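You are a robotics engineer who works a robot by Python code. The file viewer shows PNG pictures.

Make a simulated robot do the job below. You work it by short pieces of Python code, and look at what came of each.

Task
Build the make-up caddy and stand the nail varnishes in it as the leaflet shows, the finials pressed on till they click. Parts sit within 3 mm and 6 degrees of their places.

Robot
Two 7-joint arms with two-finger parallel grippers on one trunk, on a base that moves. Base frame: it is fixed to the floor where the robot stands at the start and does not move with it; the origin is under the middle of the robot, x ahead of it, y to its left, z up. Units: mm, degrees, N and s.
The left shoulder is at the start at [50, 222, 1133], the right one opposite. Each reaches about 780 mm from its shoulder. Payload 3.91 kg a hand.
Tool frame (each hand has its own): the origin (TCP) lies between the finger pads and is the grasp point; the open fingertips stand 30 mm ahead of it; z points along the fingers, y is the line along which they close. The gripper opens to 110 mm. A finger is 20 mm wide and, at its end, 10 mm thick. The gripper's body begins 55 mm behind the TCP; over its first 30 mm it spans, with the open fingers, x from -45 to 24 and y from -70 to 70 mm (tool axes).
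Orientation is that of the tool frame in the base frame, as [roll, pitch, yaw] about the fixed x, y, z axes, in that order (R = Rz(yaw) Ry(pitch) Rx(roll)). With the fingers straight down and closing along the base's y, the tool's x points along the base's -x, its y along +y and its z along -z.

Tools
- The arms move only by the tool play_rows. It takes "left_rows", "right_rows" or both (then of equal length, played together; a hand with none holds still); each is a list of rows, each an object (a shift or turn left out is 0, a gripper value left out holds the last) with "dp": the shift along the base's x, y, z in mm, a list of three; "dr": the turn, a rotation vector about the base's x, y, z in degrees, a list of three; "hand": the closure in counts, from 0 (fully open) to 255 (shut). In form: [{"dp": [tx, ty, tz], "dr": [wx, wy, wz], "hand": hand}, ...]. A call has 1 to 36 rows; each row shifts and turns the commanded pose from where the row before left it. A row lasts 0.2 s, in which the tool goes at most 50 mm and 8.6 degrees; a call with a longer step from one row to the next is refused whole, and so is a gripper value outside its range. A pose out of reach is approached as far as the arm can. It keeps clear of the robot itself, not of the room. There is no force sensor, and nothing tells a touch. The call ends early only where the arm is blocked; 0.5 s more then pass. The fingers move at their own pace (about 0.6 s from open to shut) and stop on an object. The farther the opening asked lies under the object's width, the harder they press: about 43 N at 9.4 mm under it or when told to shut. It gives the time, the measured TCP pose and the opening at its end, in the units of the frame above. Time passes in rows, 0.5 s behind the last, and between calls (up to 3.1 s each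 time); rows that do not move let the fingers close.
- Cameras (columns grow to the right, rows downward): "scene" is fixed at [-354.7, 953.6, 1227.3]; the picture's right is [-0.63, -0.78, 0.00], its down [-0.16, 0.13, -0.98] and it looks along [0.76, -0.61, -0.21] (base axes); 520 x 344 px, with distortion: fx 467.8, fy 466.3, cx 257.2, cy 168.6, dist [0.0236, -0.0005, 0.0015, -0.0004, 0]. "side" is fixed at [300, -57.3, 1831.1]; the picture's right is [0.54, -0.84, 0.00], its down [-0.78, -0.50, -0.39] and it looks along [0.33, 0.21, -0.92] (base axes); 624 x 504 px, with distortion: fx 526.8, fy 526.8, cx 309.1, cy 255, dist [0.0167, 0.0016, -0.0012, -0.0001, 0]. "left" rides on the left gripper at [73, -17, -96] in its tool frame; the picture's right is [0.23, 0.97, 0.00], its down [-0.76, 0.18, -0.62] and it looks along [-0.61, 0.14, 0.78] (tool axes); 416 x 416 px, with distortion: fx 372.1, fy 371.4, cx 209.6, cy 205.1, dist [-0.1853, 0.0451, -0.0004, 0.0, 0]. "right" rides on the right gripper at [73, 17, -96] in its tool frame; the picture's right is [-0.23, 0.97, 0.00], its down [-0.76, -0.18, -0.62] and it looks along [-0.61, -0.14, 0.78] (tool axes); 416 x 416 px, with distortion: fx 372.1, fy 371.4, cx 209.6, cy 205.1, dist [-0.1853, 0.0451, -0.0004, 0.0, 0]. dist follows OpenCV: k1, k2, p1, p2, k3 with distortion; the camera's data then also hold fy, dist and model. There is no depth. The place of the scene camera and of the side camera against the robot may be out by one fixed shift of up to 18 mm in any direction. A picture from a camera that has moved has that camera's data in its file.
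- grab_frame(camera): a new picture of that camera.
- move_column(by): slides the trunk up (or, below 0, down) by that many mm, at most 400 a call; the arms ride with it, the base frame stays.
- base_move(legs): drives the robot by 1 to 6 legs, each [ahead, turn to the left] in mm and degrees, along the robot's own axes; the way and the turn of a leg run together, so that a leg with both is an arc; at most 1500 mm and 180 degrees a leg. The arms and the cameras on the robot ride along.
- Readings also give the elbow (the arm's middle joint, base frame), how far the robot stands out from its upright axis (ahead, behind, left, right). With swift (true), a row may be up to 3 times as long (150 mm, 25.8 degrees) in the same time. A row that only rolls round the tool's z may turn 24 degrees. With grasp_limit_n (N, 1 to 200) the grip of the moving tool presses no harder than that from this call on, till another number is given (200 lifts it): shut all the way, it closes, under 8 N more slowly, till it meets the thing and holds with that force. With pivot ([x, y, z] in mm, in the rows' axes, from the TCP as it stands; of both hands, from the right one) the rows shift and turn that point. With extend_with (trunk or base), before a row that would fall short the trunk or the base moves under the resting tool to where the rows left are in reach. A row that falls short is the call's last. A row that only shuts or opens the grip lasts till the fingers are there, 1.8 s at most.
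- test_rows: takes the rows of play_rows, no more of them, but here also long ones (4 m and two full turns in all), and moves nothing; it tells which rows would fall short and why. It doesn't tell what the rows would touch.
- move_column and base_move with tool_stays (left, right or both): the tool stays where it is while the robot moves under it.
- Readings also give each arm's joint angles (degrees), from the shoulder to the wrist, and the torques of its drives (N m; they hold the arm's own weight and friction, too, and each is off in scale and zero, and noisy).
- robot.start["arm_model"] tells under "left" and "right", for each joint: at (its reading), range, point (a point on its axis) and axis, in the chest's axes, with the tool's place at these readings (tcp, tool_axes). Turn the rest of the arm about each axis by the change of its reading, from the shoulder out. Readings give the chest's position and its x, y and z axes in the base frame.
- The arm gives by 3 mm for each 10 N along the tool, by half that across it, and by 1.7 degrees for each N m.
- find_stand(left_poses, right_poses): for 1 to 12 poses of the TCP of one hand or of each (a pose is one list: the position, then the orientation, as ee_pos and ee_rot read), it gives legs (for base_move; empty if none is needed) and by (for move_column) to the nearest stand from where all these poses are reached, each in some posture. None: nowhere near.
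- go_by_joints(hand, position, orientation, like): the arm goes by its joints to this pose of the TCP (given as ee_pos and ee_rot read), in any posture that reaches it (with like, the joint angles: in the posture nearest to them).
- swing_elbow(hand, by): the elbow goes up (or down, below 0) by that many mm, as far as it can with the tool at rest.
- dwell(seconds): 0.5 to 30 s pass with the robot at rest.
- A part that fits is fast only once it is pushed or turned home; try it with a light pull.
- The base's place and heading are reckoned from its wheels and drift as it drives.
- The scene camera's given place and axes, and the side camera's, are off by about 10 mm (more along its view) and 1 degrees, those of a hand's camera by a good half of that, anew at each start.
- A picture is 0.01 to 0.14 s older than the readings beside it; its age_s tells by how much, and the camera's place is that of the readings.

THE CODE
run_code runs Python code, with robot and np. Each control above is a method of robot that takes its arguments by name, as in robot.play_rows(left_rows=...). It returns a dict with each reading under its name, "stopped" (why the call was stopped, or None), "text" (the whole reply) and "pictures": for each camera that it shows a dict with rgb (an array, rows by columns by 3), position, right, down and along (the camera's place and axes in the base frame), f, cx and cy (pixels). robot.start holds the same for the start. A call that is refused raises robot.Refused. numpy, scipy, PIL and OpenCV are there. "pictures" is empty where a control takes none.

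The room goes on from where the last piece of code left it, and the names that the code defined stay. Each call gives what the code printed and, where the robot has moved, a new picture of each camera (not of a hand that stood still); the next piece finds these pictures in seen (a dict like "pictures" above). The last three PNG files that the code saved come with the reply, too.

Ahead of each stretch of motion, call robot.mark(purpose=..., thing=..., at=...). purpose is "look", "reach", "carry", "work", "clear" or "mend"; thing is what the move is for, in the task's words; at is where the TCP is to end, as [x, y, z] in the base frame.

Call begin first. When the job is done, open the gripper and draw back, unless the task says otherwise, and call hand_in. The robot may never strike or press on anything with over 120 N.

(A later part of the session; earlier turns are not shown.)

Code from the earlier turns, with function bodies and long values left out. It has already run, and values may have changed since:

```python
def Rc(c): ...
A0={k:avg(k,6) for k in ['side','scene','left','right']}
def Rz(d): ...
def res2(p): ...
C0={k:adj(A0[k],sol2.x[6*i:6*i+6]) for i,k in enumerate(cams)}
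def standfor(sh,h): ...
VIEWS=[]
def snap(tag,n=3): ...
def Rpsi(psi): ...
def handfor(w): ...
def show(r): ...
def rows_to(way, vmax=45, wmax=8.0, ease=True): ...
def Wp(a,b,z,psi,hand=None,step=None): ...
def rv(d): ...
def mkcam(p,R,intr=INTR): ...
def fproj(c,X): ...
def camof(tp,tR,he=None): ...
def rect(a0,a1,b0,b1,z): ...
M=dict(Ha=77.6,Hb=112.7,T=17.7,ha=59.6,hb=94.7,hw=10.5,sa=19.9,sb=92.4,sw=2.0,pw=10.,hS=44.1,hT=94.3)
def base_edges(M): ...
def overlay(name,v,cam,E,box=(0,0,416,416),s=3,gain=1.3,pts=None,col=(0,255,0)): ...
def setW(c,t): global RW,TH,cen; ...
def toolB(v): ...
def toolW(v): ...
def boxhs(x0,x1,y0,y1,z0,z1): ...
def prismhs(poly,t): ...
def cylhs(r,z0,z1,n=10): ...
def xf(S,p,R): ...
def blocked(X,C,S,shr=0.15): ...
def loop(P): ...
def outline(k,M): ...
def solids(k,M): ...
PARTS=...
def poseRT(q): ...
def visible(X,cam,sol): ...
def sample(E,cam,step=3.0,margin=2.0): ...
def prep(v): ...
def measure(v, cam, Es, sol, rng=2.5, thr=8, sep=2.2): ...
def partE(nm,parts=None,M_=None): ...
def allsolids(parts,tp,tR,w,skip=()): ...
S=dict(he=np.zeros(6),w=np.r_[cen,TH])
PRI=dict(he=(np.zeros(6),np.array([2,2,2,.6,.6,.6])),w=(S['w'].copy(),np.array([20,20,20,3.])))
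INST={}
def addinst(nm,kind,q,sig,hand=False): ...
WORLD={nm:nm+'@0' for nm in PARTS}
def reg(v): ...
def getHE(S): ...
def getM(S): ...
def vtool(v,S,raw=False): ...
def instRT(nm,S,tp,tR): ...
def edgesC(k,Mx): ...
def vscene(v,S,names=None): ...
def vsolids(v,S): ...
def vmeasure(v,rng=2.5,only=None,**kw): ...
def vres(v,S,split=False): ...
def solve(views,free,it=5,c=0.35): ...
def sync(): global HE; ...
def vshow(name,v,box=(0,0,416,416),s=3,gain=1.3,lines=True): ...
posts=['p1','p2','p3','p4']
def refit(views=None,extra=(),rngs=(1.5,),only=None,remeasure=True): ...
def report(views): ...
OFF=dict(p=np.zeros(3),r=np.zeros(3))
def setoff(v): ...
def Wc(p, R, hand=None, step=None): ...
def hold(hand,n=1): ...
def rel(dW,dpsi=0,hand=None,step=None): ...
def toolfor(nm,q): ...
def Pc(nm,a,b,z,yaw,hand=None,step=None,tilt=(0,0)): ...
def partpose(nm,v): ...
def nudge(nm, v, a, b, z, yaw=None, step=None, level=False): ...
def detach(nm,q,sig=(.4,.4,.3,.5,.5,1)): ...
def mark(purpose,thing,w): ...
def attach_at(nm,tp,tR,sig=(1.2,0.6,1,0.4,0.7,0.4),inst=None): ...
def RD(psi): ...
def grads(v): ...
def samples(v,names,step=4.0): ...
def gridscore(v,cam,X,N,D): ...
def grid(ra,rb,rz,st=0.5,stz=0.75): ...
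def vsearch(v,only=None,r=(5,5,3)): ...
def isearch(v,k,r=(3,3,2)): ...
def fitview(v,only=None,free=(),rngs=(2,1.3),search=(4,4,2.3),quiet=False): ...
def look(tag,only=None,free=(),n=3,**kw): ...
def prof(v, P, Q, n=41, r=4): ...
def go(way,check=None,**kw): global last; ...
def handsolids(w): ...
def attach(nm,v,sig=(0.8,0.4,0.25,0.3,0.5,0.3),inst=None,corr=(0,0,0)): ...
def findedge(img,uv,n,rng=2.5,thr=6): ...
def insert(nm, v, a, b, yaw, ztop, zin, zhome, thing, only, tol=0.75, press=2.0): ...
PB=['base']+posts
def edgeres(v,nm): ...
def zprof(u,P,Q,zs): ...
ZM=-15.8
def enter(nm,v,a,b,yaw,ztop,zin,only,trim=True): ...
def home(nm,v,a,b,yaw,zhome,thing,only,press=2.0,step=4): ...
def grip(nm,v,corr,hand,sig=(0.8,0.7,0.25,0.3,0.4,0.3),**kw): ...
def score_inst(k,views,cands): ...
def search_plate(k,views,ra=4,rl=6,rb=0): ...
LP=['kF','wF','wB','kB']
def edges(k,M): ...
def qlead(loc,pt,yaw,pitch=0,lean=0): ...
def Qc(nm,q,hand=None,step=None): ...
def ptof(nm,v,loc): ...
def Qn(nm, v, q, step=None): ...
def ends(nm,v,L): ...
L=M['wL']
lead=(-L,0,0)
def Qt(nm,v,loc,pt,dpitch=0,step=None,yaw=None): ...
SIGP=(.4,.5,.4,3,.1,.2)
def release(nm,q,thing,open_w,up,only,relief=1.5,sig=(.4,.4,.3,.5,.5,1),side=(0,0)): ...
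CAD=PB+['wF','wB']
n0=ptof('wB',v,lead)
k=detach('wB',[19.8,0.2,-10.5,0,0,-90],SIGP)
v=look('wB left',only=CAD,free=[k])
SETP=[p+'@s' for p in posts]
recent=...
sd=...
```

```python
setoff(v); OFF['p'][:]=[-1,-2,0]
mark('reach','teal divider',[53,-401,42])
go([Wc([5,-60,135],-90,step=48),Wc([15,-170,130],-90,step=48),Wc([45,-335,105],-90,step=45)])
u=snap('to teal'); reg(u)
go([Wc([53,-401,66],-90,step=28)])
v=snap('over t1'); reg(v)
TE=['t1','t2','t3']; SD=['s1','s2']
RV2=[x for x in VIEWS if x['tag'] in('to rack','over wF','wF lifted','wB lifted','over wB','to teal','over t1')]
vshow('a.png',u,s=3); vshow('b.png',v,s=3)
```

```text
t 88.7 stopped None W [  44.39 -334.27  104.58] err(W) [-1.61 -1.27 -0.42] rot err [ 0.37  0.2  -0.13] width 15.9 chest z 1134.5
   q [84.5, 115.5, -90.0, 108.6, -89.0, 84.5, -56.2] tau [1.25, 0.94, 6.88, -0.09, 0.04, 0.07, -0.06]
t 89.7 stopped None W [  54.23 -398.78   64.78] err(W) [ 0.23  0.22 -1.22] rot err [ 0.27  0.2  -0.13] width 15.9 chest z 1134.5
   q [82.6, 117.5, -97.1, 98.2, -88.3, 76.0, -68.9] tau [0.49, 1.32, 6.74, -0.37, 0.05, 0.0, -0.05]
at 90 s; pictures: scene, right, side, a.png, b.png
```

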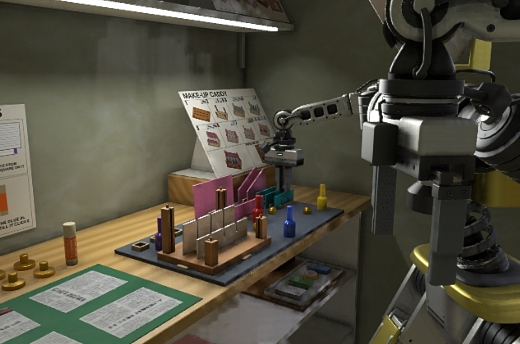

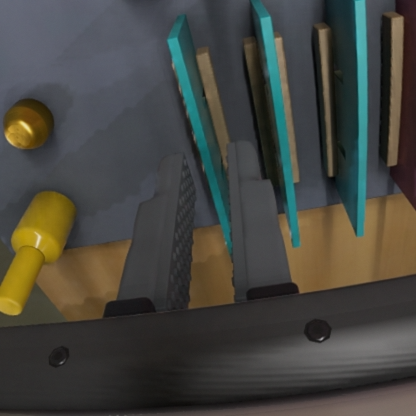

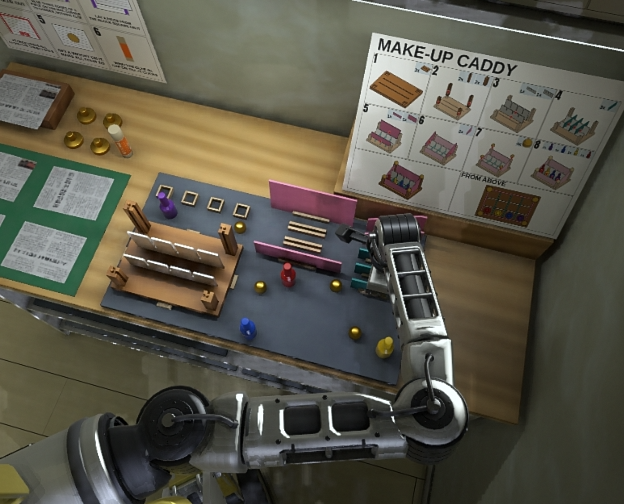

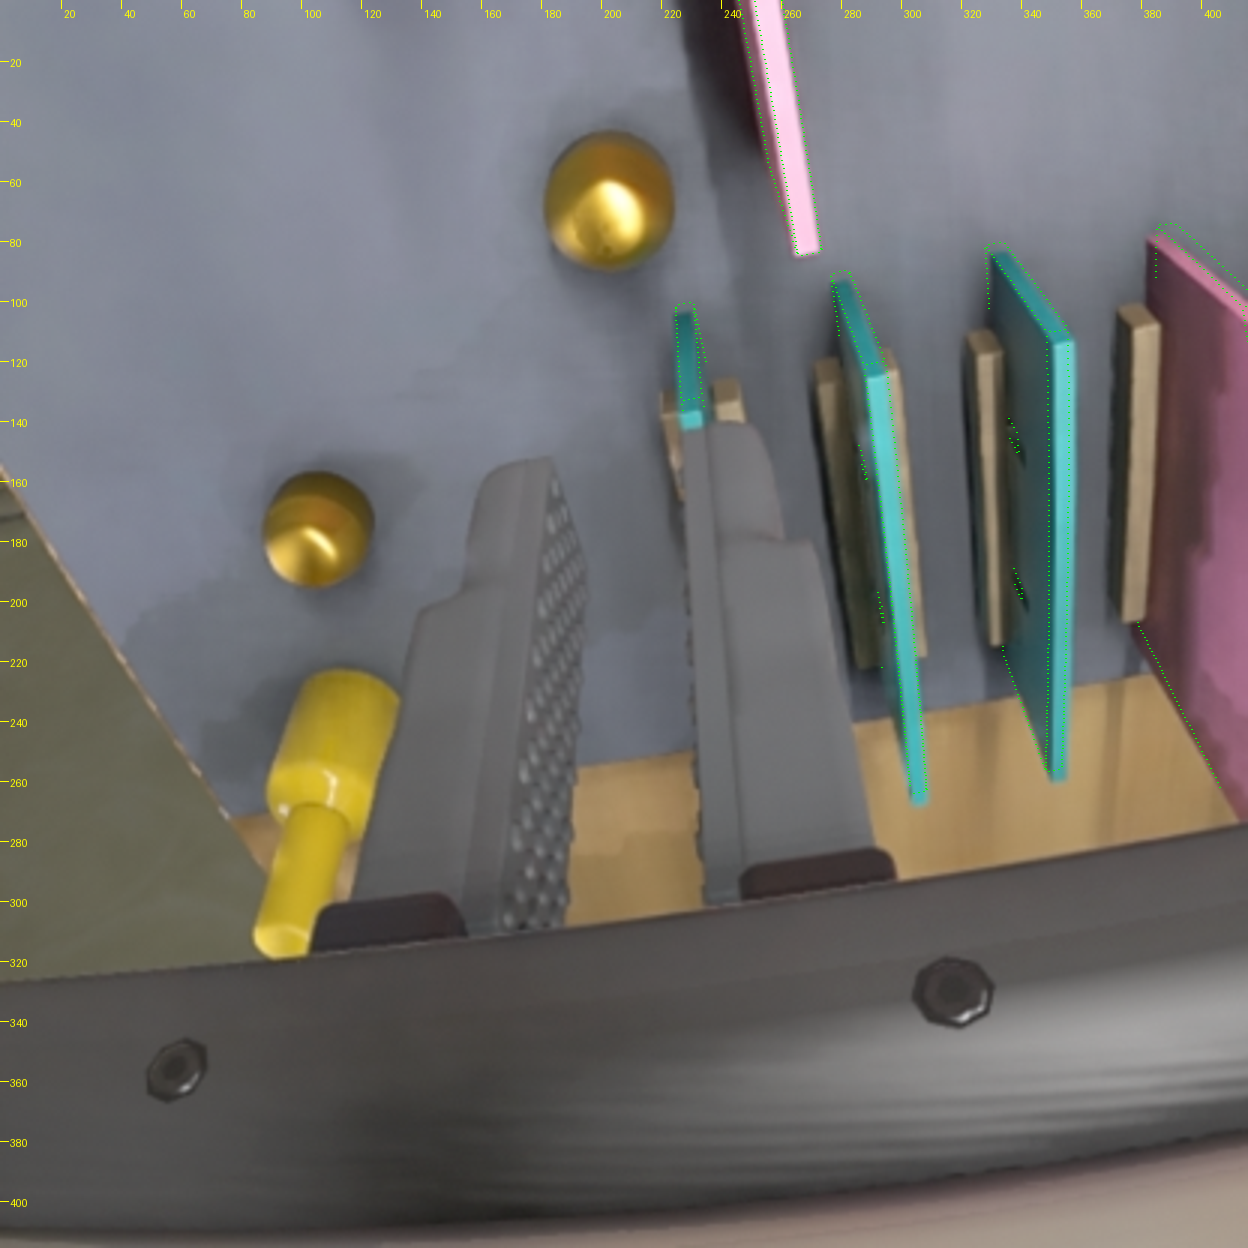

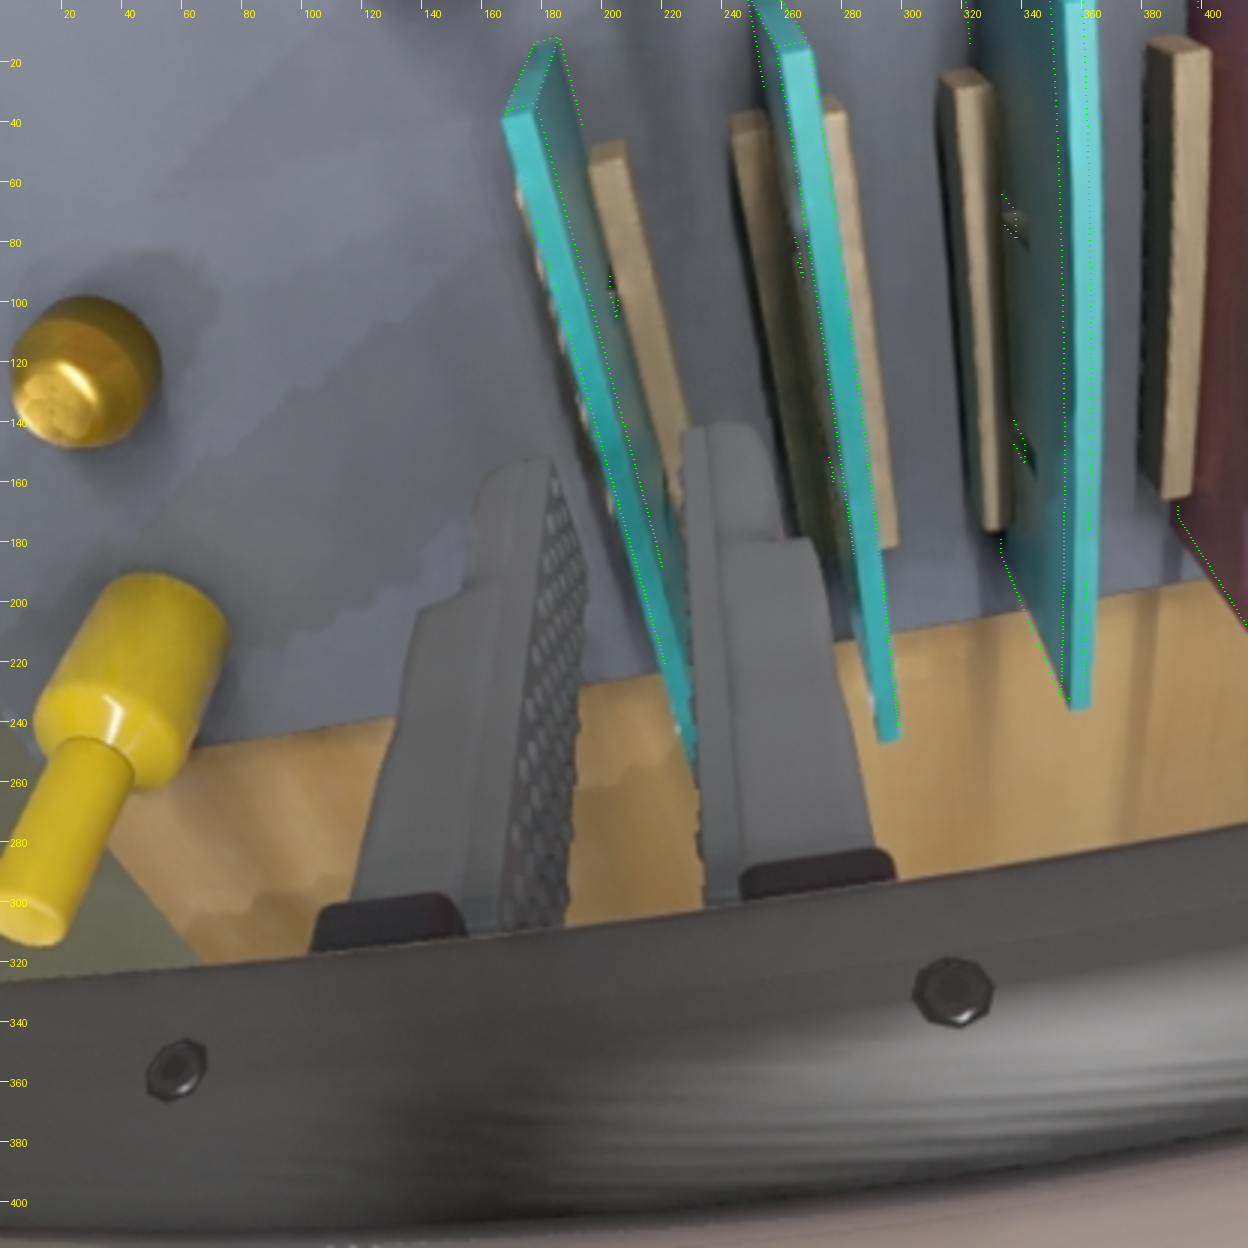

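```python
cenO=np.array([474.24,386.43,822.71]); RWO=Rz(17.685)
def fixedview(tag,c,img,inst,ident,sig=(5,5,5,.5,.5,.5)):
    v=dict(tag=tag,fixed=True,cam=dict(rgb=img),intr={k:c[k] for k in('f','fy','cx','cy','dist')},cp=(c['position']-cenO)@RWO,cR=Rc(c)@RWO,id=ident,inst=inst,w=0)
    if ident not in S: S[ident]=np.zeros(6); PRI[ident]=(np.zeros(6),np.array(sig,float))
    return v
_vscene=vscene; _vsolids=vsolids; _vtool=vtool
def vtool(v,S,raw=False):
    if v.get('fixed'): return v.get('tool',(np.array([0,0,2000.]),np.eye(3)))
    return _vtool(v,S,raw)
def vscene(v,S,names=None):
    if not v.get('fixed'): return _vscene(v,S,names)
    d=S[v['id']]; piv=np.array([50,-150,0.]); Rd=rv(d[3:])
    cam=mkcam(piv+Rd@(v['cp']-piv)+d[:3],v['cR']@Rd.T,v['intr']); Mx=getM(S); Es={}; tp,tR=vtool(v,S)
    for nm in (names if names is not None else v['inst'].values()):
        p,R=instRT(nm,S,tp,tR); Es[nm]=edgesC(INST[nm]['kind'],Mx)@R.T+p
    return tp,tR,cam,Es
def vsolids(v,S):
    sol=_vsolids(v,S)
    if v.get('handmask'):
        tp,tR,cam,_=vscene(v,S,[]); he=getHE(S); R=np.array([cam['right'],cam['down'],cam['along']]).T@he['R']; sol+=[xf(s,cam['position']-R@he['p'],R) for s in handsolids(110)]
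    return sol
inst0={nm:nm+'@0' for nm in PARTS}
F_side=fixedview('side0',C0['side'],A0['side']['rgb'],inst0,'cside'); F_scene=fixedview('scene0',C0['scene'],A0['scene']['rgb'],inst0,'cscene')
F_right=fixedview('right0',C0['right'],A0['right']['rgb'],inst0,'cright0'); F_right['handmask']=True
STATIC=[boxhs(155-16,155+16,b-16,b+16,ZM,ZM+10.5) for b in(90,32,-26,-84)]
STATIC+=[boxhs(a-8.5,a+8.5,-230.5-41,-230.5+41,ZM,ZM+11.5) for a in(77,113,149,185)]+[boxhs(a-8.5,a+8.5,-403-41,-403+41,ZM,ZM+11.5) for a in(53.5,85.5,117.5,151,185)]
ALLP=PB+LP+TE+SD
for nm in TE+SD: S[nm+'@0'][1]=-403.0
for x in (u,v): S[x['id']][:]=0
for nm in TE: search_plate(nm+'@0',RV2,ra=2,rl=5,rb=1)
for nm in SD: search_plate(nm+'@0',RV2,ra=5,rl=6,rb=2)
FV=[F_side,F_scene,F_right]
for rng in(2,1.5):
    for x in FV: vmeasure(x,rng,ALLP,sep=1.5); solve([x],[x['id']],c=rng/4)
for rng in(2.5,1.5,1.3):
    for x in RV2: vmeasure(x,rng,ALLP+['wF','wB'])
    for x in FV: vmeasure(x,min(rng,1.5),ALLP,sep=1.5)
    sd=solve(RV2+FV,[n+'@0' for n in TE+SD]+['tL','tH','tn','sL','s0','s1','sf']+[x['id'] for x in RV2+FV],c=max(.35,rng/4))
sync()
for k in sd:
    if not k.startswith('v'): print(k,S[k],sd[k])
report([u,v])
vshow('a.png',v,s=3); vshow('b.png',F_right,(200,220,320,310),10); vshow('c.png',F_side,(340,205,440,310),10)
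```

```text
t1@0 133 [-0.5  1.   0.   0.5  0.   0. ] 0.71
t2@0 200 [ 1. -1.  0.  1.  0.  0.] 0.78
t3@0 271 [ 1.5 -1.   0.   0.   0.   0. ] 0.77
s1@0 93 [-2.  0.  0. -3.  0.  0.] 0.8
s2@0 82 [-4.5 -2.   0.  -4.   0.   0. ] 0.73
t1@0 [  52.85 -403.37  -15.75    0.35    0.01  -89.98] [0.31 0.54 0.19 0.37 0.1  0.13]
t2@0 [  86.28 -403.83  -15.83    0.38   -0.01  -89.96] [0.25 0.56 0.19 0.31 0.1  0.09]
t3@0 [ 119.07 -403.66  -15.83   -0.21   -0.01  -89.91] [0.27 0.54 0.19 0.36 0.1  0.1 ]
s1@0 [ 152.08 -403.22  -15.79   -3.4    -0.    -89.96] [0.29 0.57 0.19 0.32 0.1  0.25]
s2@0 [ 185.22 -404.95  -15.78   -3.7     0.    -89.99] [0.67 0.9  0.2  0.52 0.1  0.5 ]
tL [57.23] [0.27]
tH [43.14] [0.45]
tn [20.19] [1.47]
sL [54.62] [0.42]
s0 [42.19] [0.94]
s1 [98.25] [1.11]
sf [10.29] [1.37]
cside [-1.84 -2.32  6.52 -0.11 -0.09 -0.01] [0.51 0.38 1.21 0.23 0.25 0.1 ]
cscene [-1.14  1.28  1.38 -0.24 -0.26 -0.02] [2.02 2.24 1.18 0.18 0.22 0.16]
cright0 [-1.54 -1.18  2.06 -0.08 -0.09 -0.15] [1.85 0.45 1.59 0.31 0.38 0.29]
to teal      vis-cmd [-0.9  -0.84 -0.95] [0.24 0.05 0.02] vis-ee [ 0.71  0.43 -0.53] [-0.13 -0.15  0.15] vis-cam [0.36 0.27 0.05 0.02 0.01 0.01]
over t1      vis-cmd [-0.11  0.27 -1.68] [ 0.14  0.06 -0.04] vis-ee [-0.34  0.05 -0.45] [-0.13 -0.14  0.09] vis-cam [ 0.1  -0.77 -0.17 -0.01 -0.01 -0.01]
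at 90 s; pictures: a.png, b.png, c.png
```

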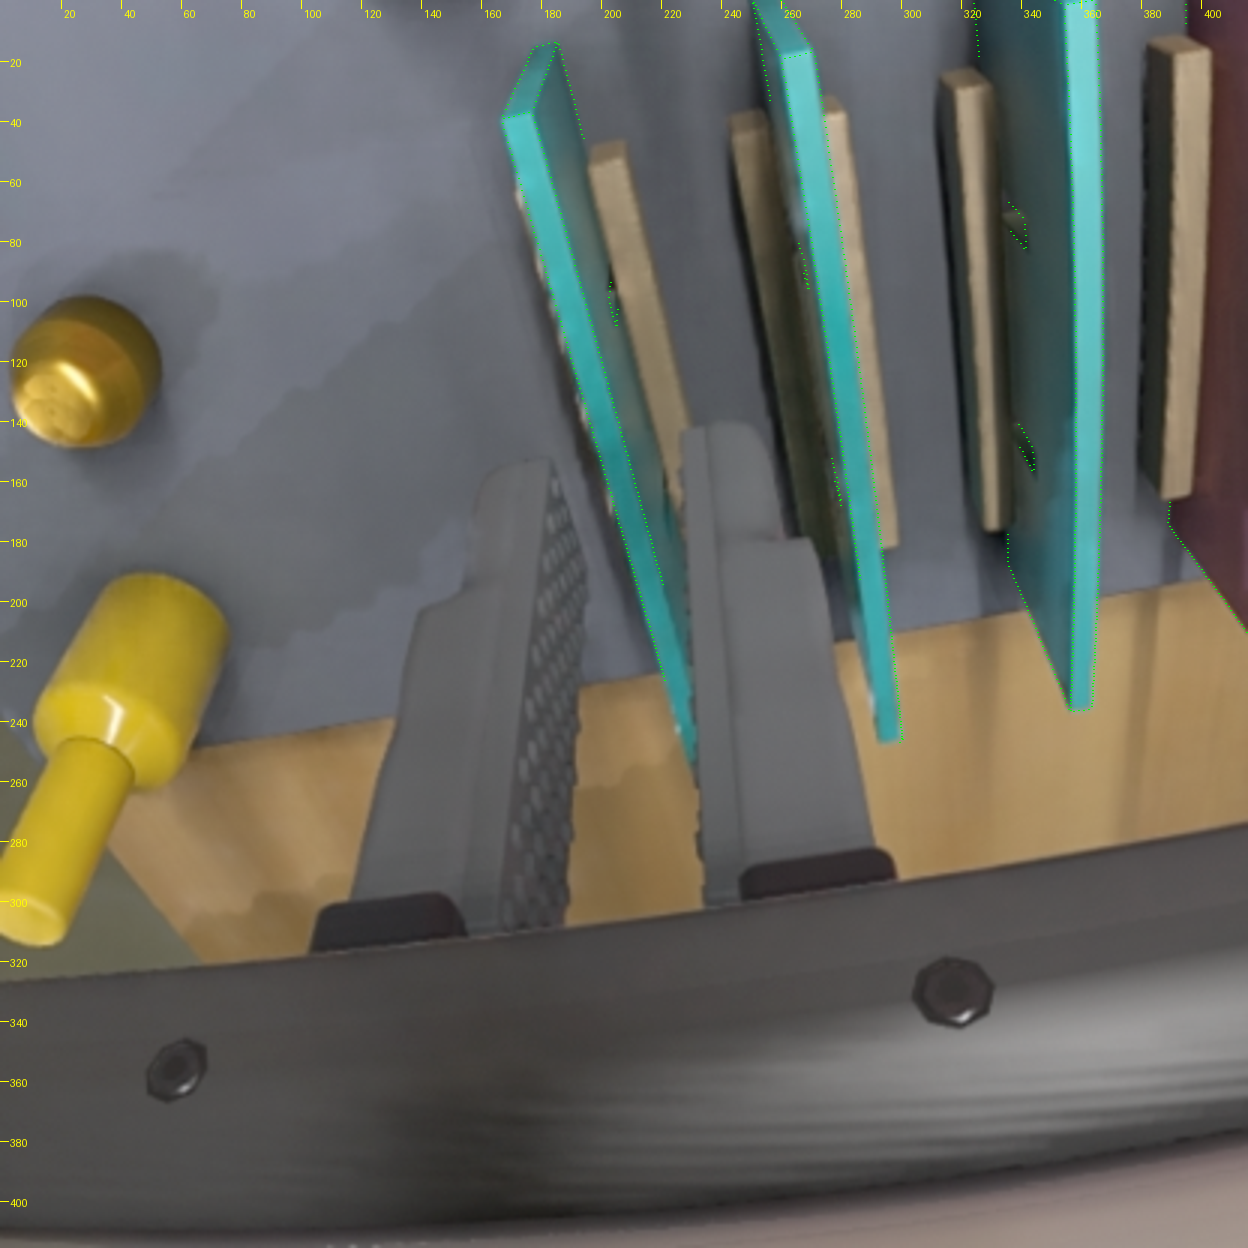

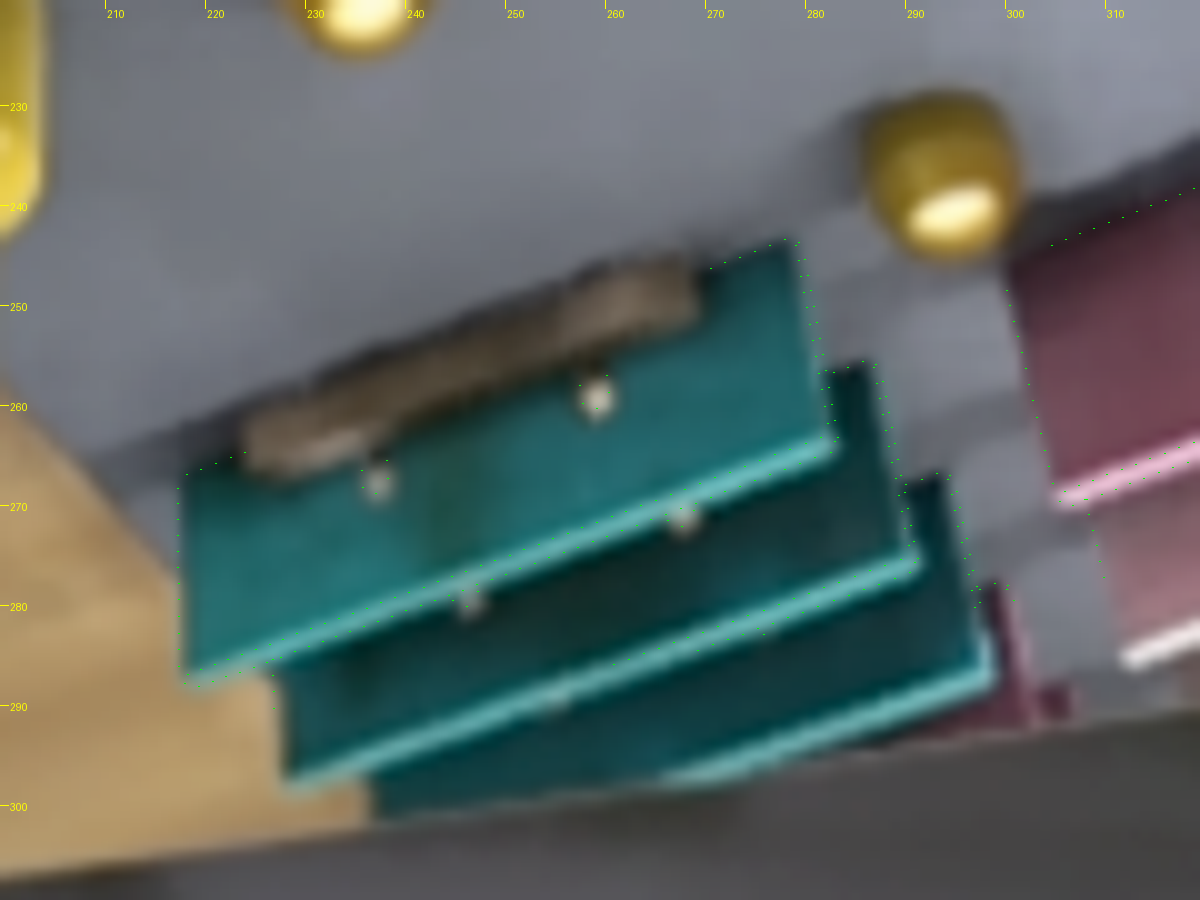

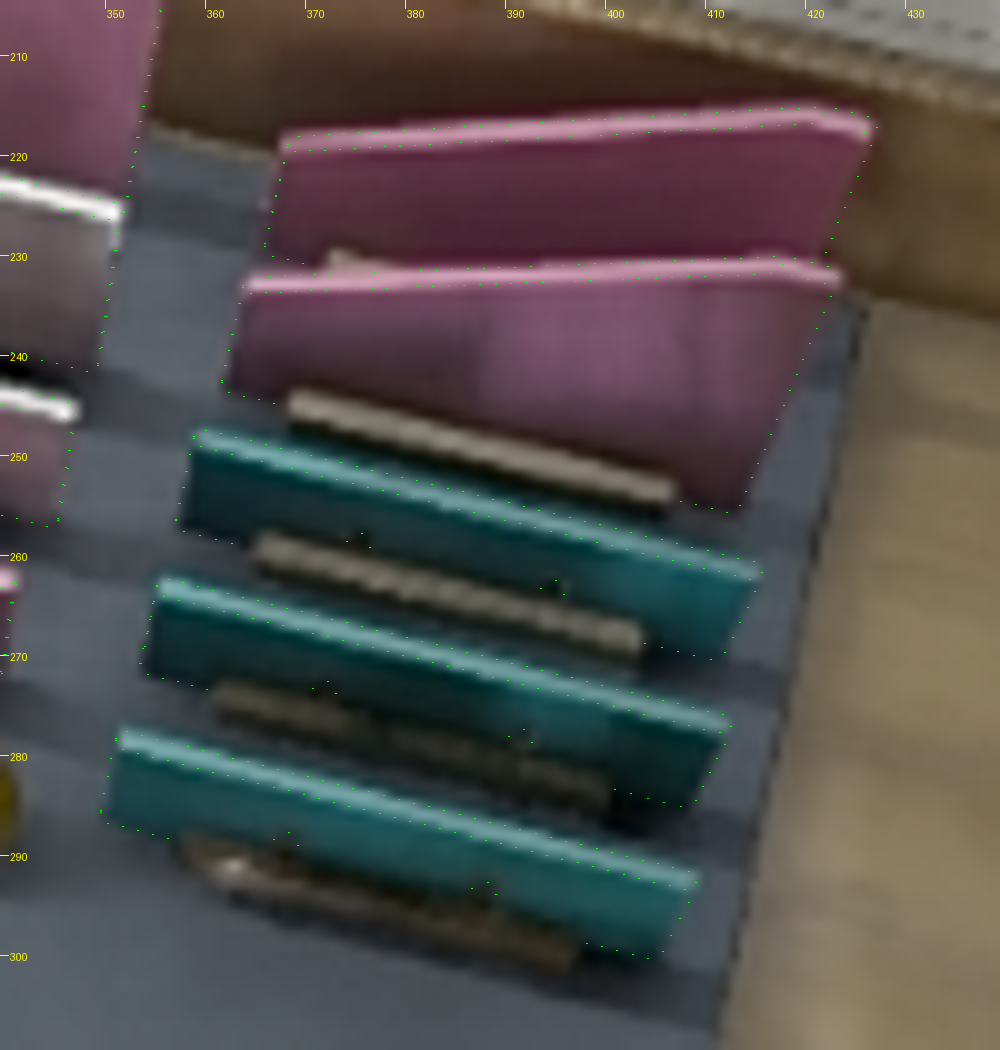

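```python
def pick_plate(nm,v,db,ztcp,only,thing,goal,lift,upright_a=None,step=14):
    setoff(v); q=S[WORLD[nm]].copy(); a0=q[0] if upright_a is None else upright_a
    top=poseRT(q)[0]+poseRT(q)[1]@np.array([0,0,ztcp-25-ZM])
    go([Wc([(top[0]+a0)/2-0.4,q[1]+db,ztcp],-90,step=step)])
    v=look('at '+nm,only=only); tp,tR=vtool(v,S)
    if abs(q[3])>1:
        addinst(nm+'@u',INST[WORLD[nm]]['kind'],[a0,q[1],q[2],0,0,-90],[1]*6); WORLD[nm]=nm+'@u'
    grip(nm,v,[a0-0.4-tp[0],0,0],255,sig=(0.7,0.8,0.4,0.6,0.25,0.4))
    mark('carry',thing,goal)
    go([rel([0,0,20],step=20)]+[rel(d,step=42) for d in lift])
    v=look(nm+' lifted',only=only,free=[nm+'@h']); print(S[nm+'@h']); return v
YC=0.4
v=pick_plate('t1',v,0,41.5,ALLP,'teal divider',[0,-47,57],[[-3,8,55],[-12,35,88]])
vshow('a.png',v,(130,0,290,200),7)
```

```text
t 90.6 stopped None W [  49.9  -403.43   41.68] err(W) [-2.57  0.21 -1.5 ] rot err [0.24 0.06 0.27] width 15.9 chest z 1130.2
   q [82.3, 117.3, -100.7, 97.5, -88.6, 72.1, -70.0] tau [0.03, 1.34, 6.75, -0.25, 0.04, 0.06, 0.0]
at t1 vis delta [-0.22 -0.41  0.2  -0.03 -0.05 -0.  ] | tcp [  50.71 -403.67   41.2 ] | vis-cmd [-1.76 -0.03 -1.98]
    {'t1@0': (127, 0.25), 't2@0': (190, 0.14), 't3@0': (178, 0.24), 's1@0': (3, 0.18)}
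t 91.2 stopped None W [  53.18 -404.34   43.08] err(W) [-1.03 -0.7  -0.1 ] rot err [0.24 0.06 0.27] width 2.8 chest z 1130.2
   q [82.2, 117.0, -100.4, 97.1, -88.5, 72.4, -70.1] tau [1.07, 0.38, 6.6, -0.04, 0.17, -0.11, -0.07]
seen in hand [   0.25    0.41   56.94 -179.64    0.05 -179.76]
t 92.4 stopped None W [  39.87 -368.96  132.98] err(W) [-2.34 -0.32  1.8 ] rot err [ 0.14 -0.24  0.07] width 2.8 chest z 1129.7
   q [81.4, 120.0, -82.5, 106.5, -86.0, 88.6, -62.8] tau [0.51, 0.44, 6.41, -1.15, 0.22, -0.01, -0.17]
t1 lifted vis delta [ 0.01 -0.05  0.3  -0.02 -0.02  0.04] | tcp [  39.5  -368.74  133.44] | vis-cmd [-2.72 -0.1   2.27]
    {'t1@h': (112, 0.1), 't2@0': (120, 0.26), 't3@0': (126, 0.2), 's1@0': (56, 0.1)}
[   0.49    0.51   57.03 -180.05    0.05 -179.97]
at 92 s; pictures: scene, right, side, a.png
```

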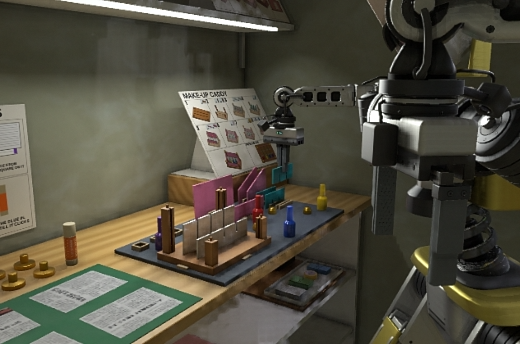

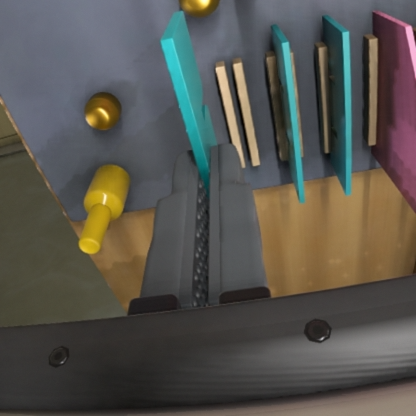

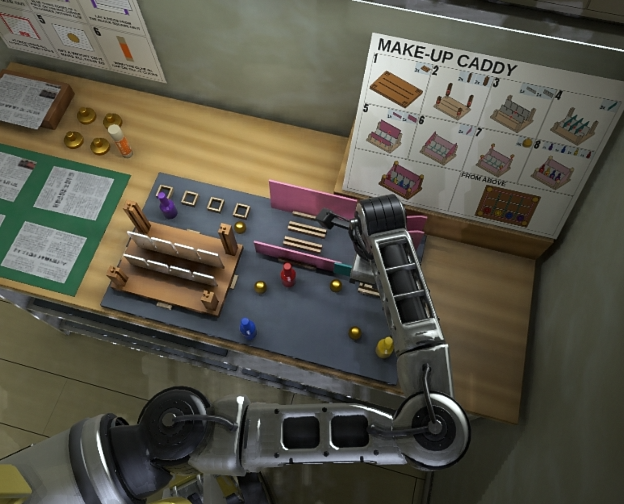

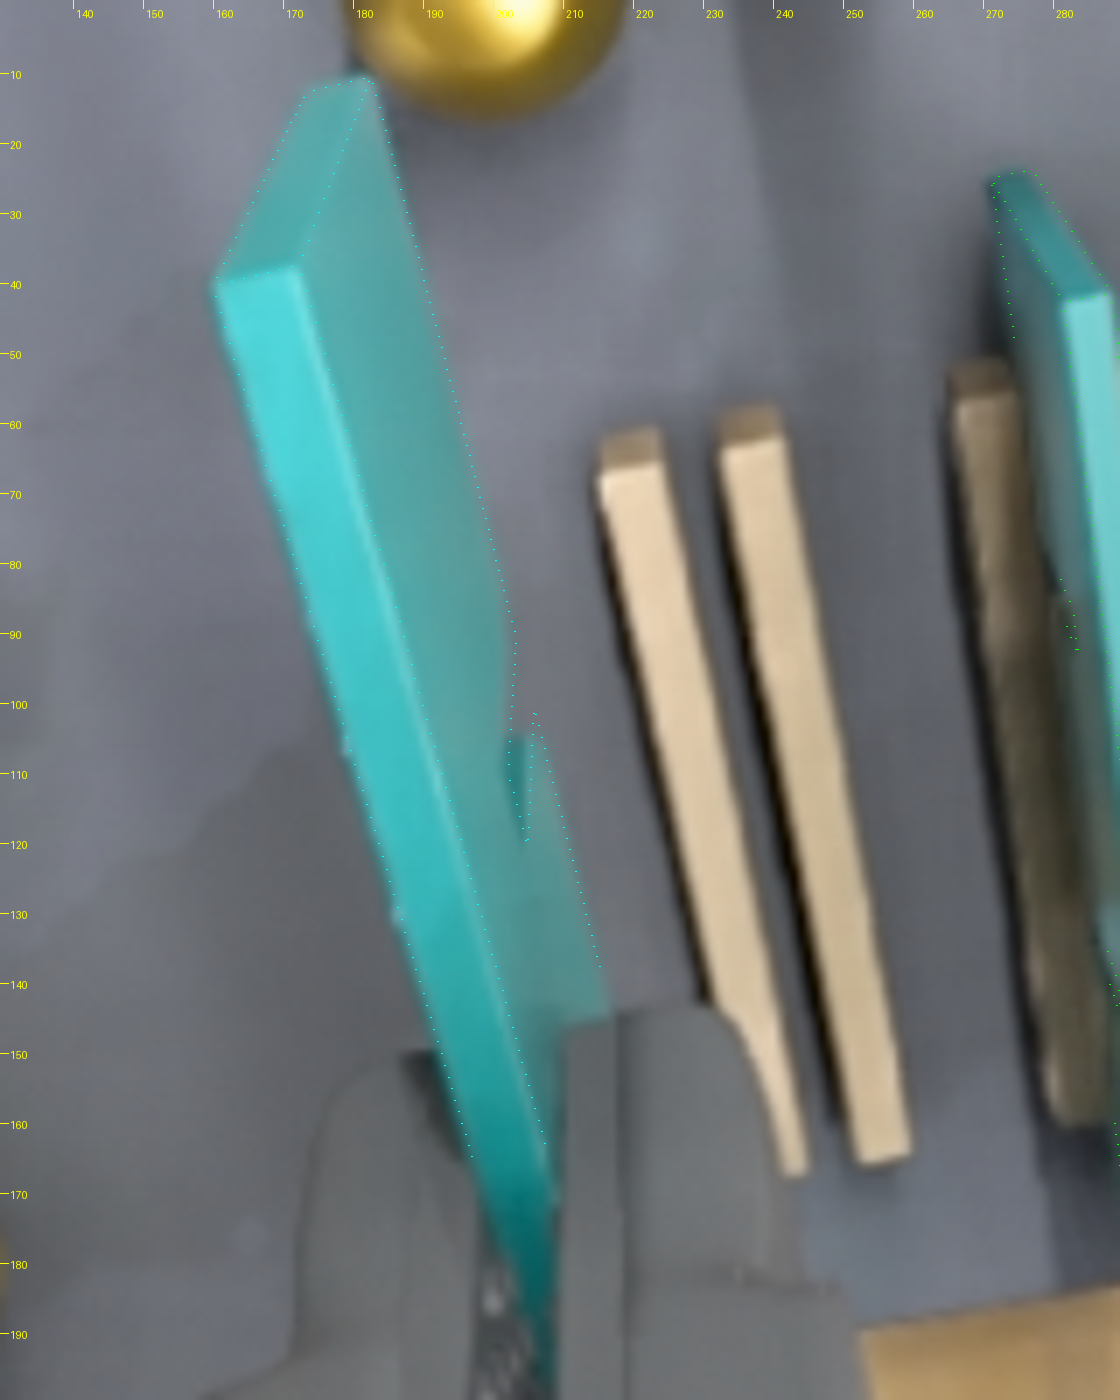

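```python
OFF['p'][:]=[-1.5,-0.8,0.5]; OFF['r'][:]=[0.05,0,0.1]
def carry_teal(nm,bn):
    go([Pc(nm,10,-290,78,-62,step=45),Pc(nm,-22,-165,82,-12,step=45),Pc(nm,-20,-80,82,0,step=40),Pc(nm,-6,bn-8,80,0,step=40),Pc(nm,0,bn,75,0,step=20)])
    v=look(nm+' hover',only=CAD+TE,free=[nm+'@h']); ends(nm,v,M['tL']); return v
v=carry_teal('t1',-46.9)
vshow('a.png',v,s=3)
```

```text
t 96.0 stopped None W [  0.68 -46.76 131.18] err(W) [-1.37 -0.09 -0.35] rot err [ 0.3  -0.06 -0.22] width 2.8 chest z 1131.4
   q [83.9, 71.6, -79.9, 117.5, -89.8, 94.5, -93.2] tau [9.1, -0.16, 6.13, -0.42, 0.09, -0.13, -0.03]
t1 hover vis delta [ 0.85 -1.18  0.16 -0.04  0.09  0.13] | tcp [  1.76 -47.09 131.84] | vis-cmd [-0.29 -0.43  0.31]
    {'base@0': (249, 0.19), 'p3@s': (40, 0.34), 'p4@s': (34, 0.29), 'wF@s': (164, 0.16), 'wB@s': (188, 0.2), 't1@h': (104, 0.27)}
t1 hover near [-55.9  -46.2   74.84] far [ 58.55 -46.8   74.78] lean,pitch,yaw [ 0.38  0.03 -0.3 ]
at 96 s; pictures: scene, right, side, a.png
```

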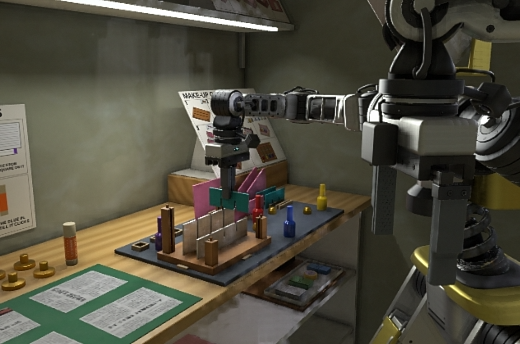

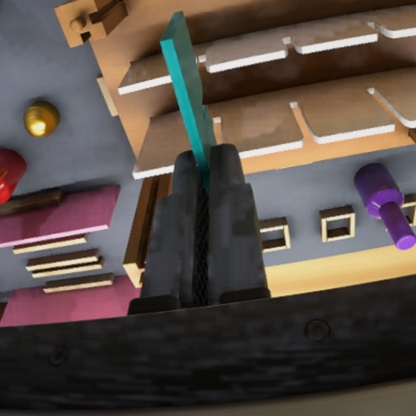

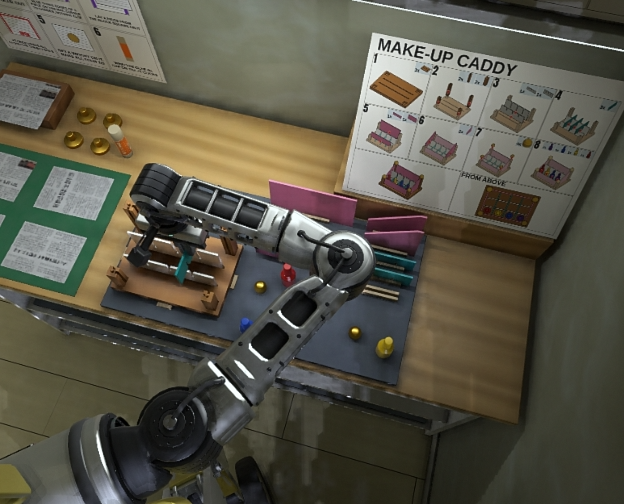

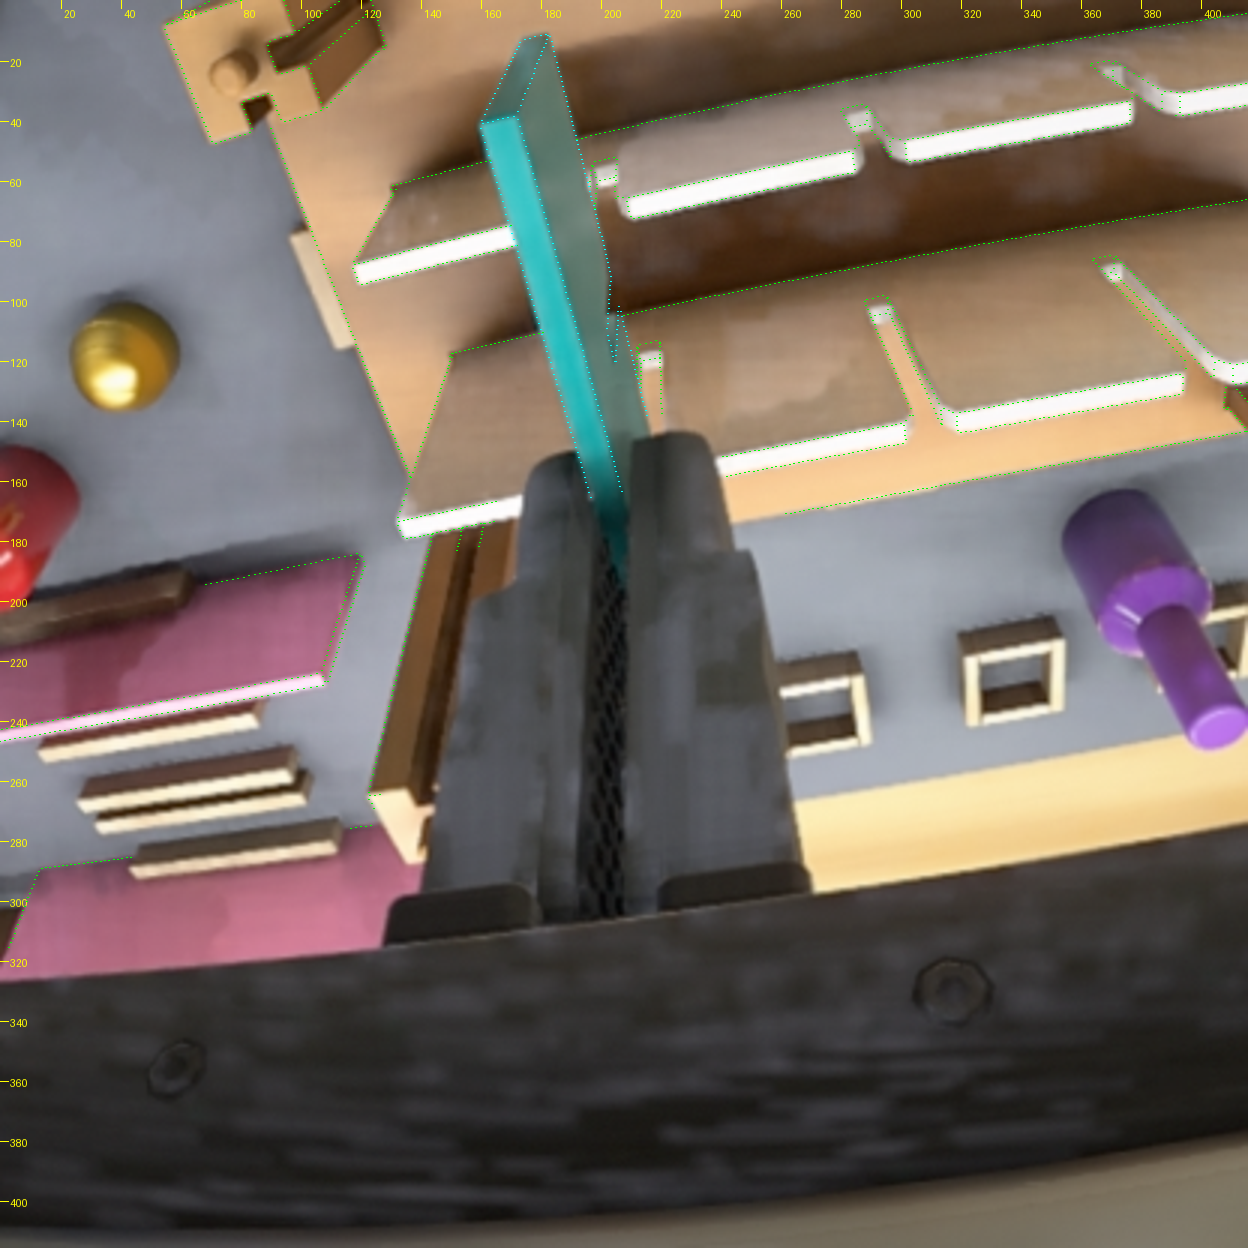

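```python
S['nz'][0]=32; PRI['nz']=(np.array([32.]),np.array([1.5])); S['tn'][0]=21.7; PRI['tn']=(np.array([21.7]),np.array([1.]))
recent=[u for u in VIEWS if u['tag'] in('wF left','wB hover','wB left','t1 lifted','t1 hover')]
for i in range(3):
    for u in recent: vmeasure(u,1.5,CAD+LP+TE)
    sd=solve(recent,SETP+['wF@s','wB@s','t1@h','wF','wB','wL','pitch','nw','nz']+[u['id'] for u in recent])
sync(); print({k:S[k].round(2).tolist() for k in sd if k[0]!='v'}); ends('t1',v,M['tL'])
def notchline(j):
    out=[]
    for k in('wF@s','wB@s'):
        p,R=poseRT(S[WORLD[k[:2]]]); out.append(p+R@np.array([-j*M['pitch'],0,M['nz']]))
    return np.array(out)
N=notchline(-1); print(N); c=N.mean(0)
go([Qn('t1',v,[c[0],c[1],68,0,0,0],step=8),Qn('t1',v,[c[0],c[1],50,0,0,0],step=10),Qn('t1',v,[c[0],c[1],25,0,0,0],step=7)])
v=look('t1 mid',only=CAD+TE,free=['t1@h','wF@s','wB@s']); ends('t1',v,M['tL']); print(notchline(-1),S['wF@s'],S['wB@s'])
vshow('a.png',v,s=3)
```

```text
{'p1@s': [-60.1, 95.44, -10.29, 0.21, -0.02, 90.33], 'p2@s': [59.75, 94.92, -9.94, 0.1, 0.26, -0.19], 'p3@s': [-59.98, -94.86, -10.28, 0.25, 0.02, -180.08], 'p4@s': [60.26, -95.36, -9.93, -0.08, 0.37, -90.39], 'wF@s': [-20.1, 0.52, -10.44, -0.02, 0.01, -89.97], 'wB@s': [19.92, 0.2, -10.67, 1.47, -0.0, -90.13], 't1@h': [0.53, 0.43, 57.04, -179.98, 0.01, -179.9], 'wF': [54.21], 'wB': [80.61], 'wL': [92.22], 'pitch': [47.15], 'nw': [2.48], 'nz': [32.37]}
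t1 hover near [-56.16 -46.3   74.56] far [ 58.29 -46.9   74.65] lean,pitch,yaw [ 0.27 -0.05 -0.3 ]
[[-20.07 -46.63  21.92]
 [ 18.98 -46.95  21.69]]
t 97.8 stopped None W [  0.42 -47.2   81.78] err(W) [-0.06 -0.61 -0.15] rot err [ 0.36  0.1  -0.02] width 2.8 chest z 1131.4
   q [77.8, 71.5, -82.8, 117.2, -95.2, 87.9, -94.0] tau [8.76, 0.52, 5.87, 0.34, 0.08, -0.06, -0.07]
t1 mid vis delta [-1.14 -0.24  0.17 -0.01  0.04  0.13] | tcp [  0.24 -47.82  82.24] | vis-cmd [-0.25 -1.24  0.31]
    {'base@0': (208, 0.15), 'p3@s': (99, 0.14), 'p4@s': (18, 0.16), 'wF@s': (198, 0.21), 'wB@s': (107, 0.3), 't1@h': (114, 0.21)}
t1 mid near [-57.74 -47.67  25.49] far [ 56.71 -47.2   24.92] lean,pitch,yaw [0.16 0.29 0.24]
[[-20.32 -46.4   21.95]
 [ 18.56 -47.66  21.6 ]] [-20.2    0.73 -10.44   0.22  -0.02 -89.99] [ 19.97  -0.48 -10.69   2.52   0.05 -89.99]
at 98 s; pictures: scene, right, side, a.png
```

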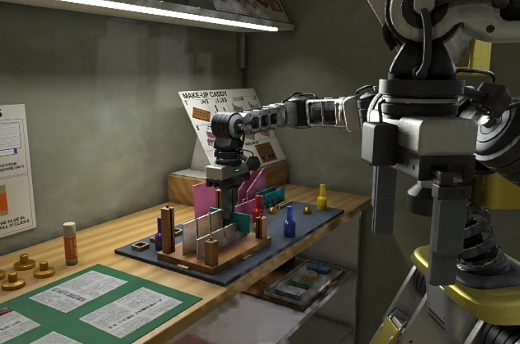

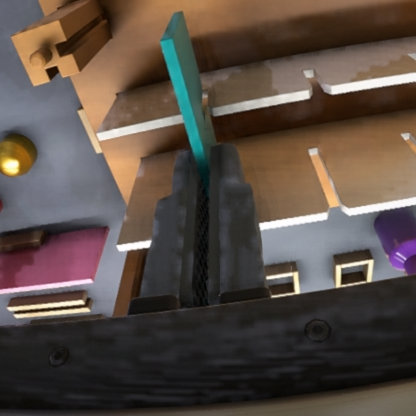

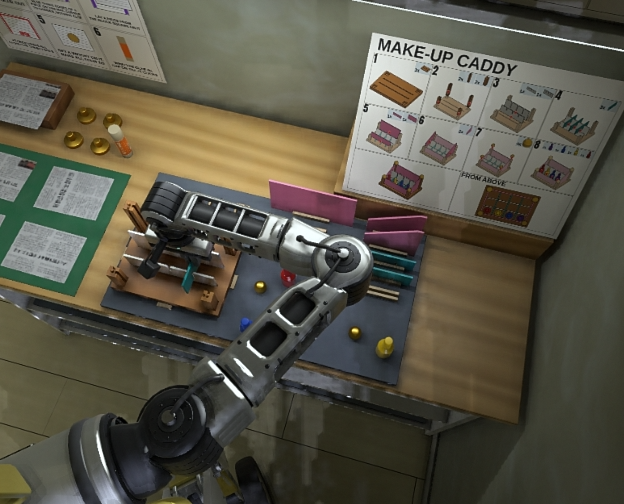

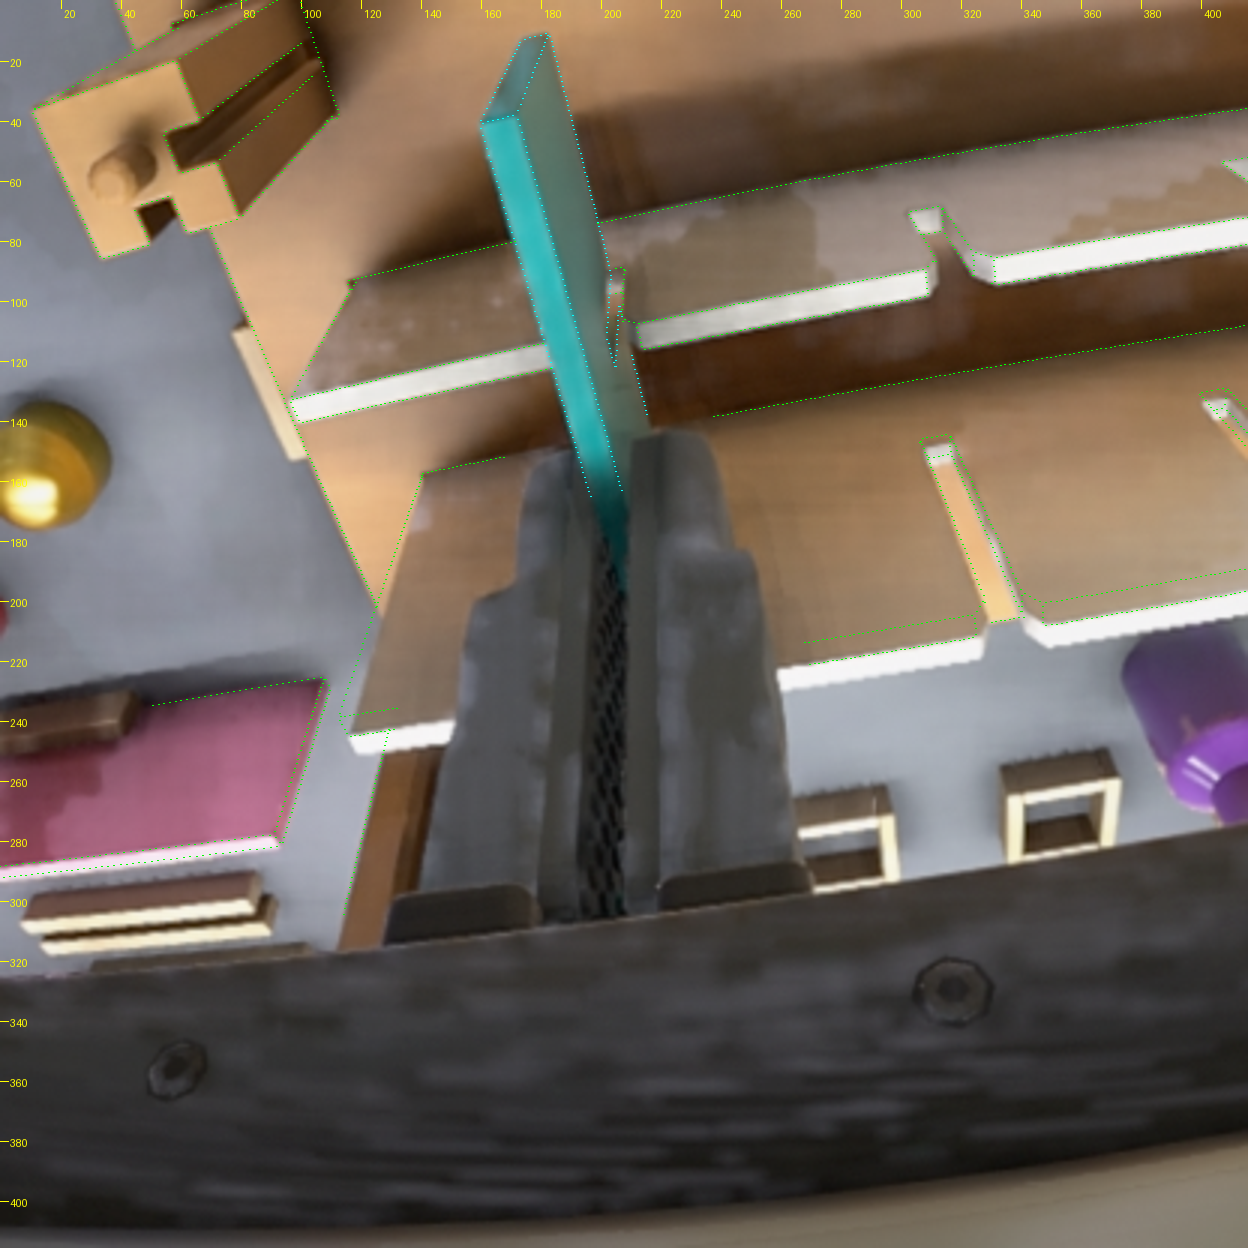

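```python
VER={}
def renew(nm,v,ra=1,rl=5,rb=1,sig=SIGP):
    # a loose part may have shifted: give it a new instance from this picture on
    old=WORLD[nm]; VER[nm]=VER.get(nm,0)+1; k='%s@s%d'%(nm,VER[nm]); addinst(k,INST[old]['kind'],S[old].copy(),sig); WORLD[nm]=k; v['inst'][nm]=k
    c=np.array([[a,b,0,l,0,0] for a in np.arange(-ra,ra+.1,.5) for l in np.arange(-rl,rl+.1,.25) for b in np.arange(-rb,rb+.1,.5)])
    if abs(abs(S[k][5])-90)>45: c[:,[0,1]]=c[:,[1,0]]
    sc,n=score_inst(k,[v],c); sc=sc-0.004*(c[:,0]**2+c[:,1]**2); j=sc.argmax(); S[k]+=c[j]; PRI[k][0][3]=S[k][3]; return k
S['wB@s'][:]=[19.92,0.2,-10.67,1.47,0,-90.1]
k=renew('wB',v); print(S[k])
fitview(v,CAD+TE,free=['t1@h','wF@s',k],search=None); ends('t1',v,M['tL']); print(notchline(-1),S['wF@s'],S[k])
vshow('a.png',v,s=3)
```

```text
[ 19.92  -0.3  -10.67  -0.28   0.   -90.1 ]
t1 mid vis delta [-1.08 -0.37 -0.07  0.01  0.02  0.13] | tcp [  0.3  -47.96  82.  ] | vis-cmd [-0.19 -1.37  0.07]
    {'base@0': (209, 0.15), 'p3@s': (99, 0.14), 'p4@s': (17, 0.11), 'wF@s': (198, 0.21), 'wB@s1': (170, 0.15), 't1@h': (113, 0.21)}
t1 mid near [-57.66 -47.8   25.24] far [ 56.78 -47.32  24.69] lean,pitch,yaw [0.17 0.28 0.24]
[[-20.31 -46.5   21.9 ]
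 [ 19.88 -47.37  21.83]] [-20.16   0.64 -10.49   0.28  -0.02 -89.99] [ 19.96  -0.22 -10.53  -0.04   0.   -90.13]
at 98 s; pictures: a.png
```

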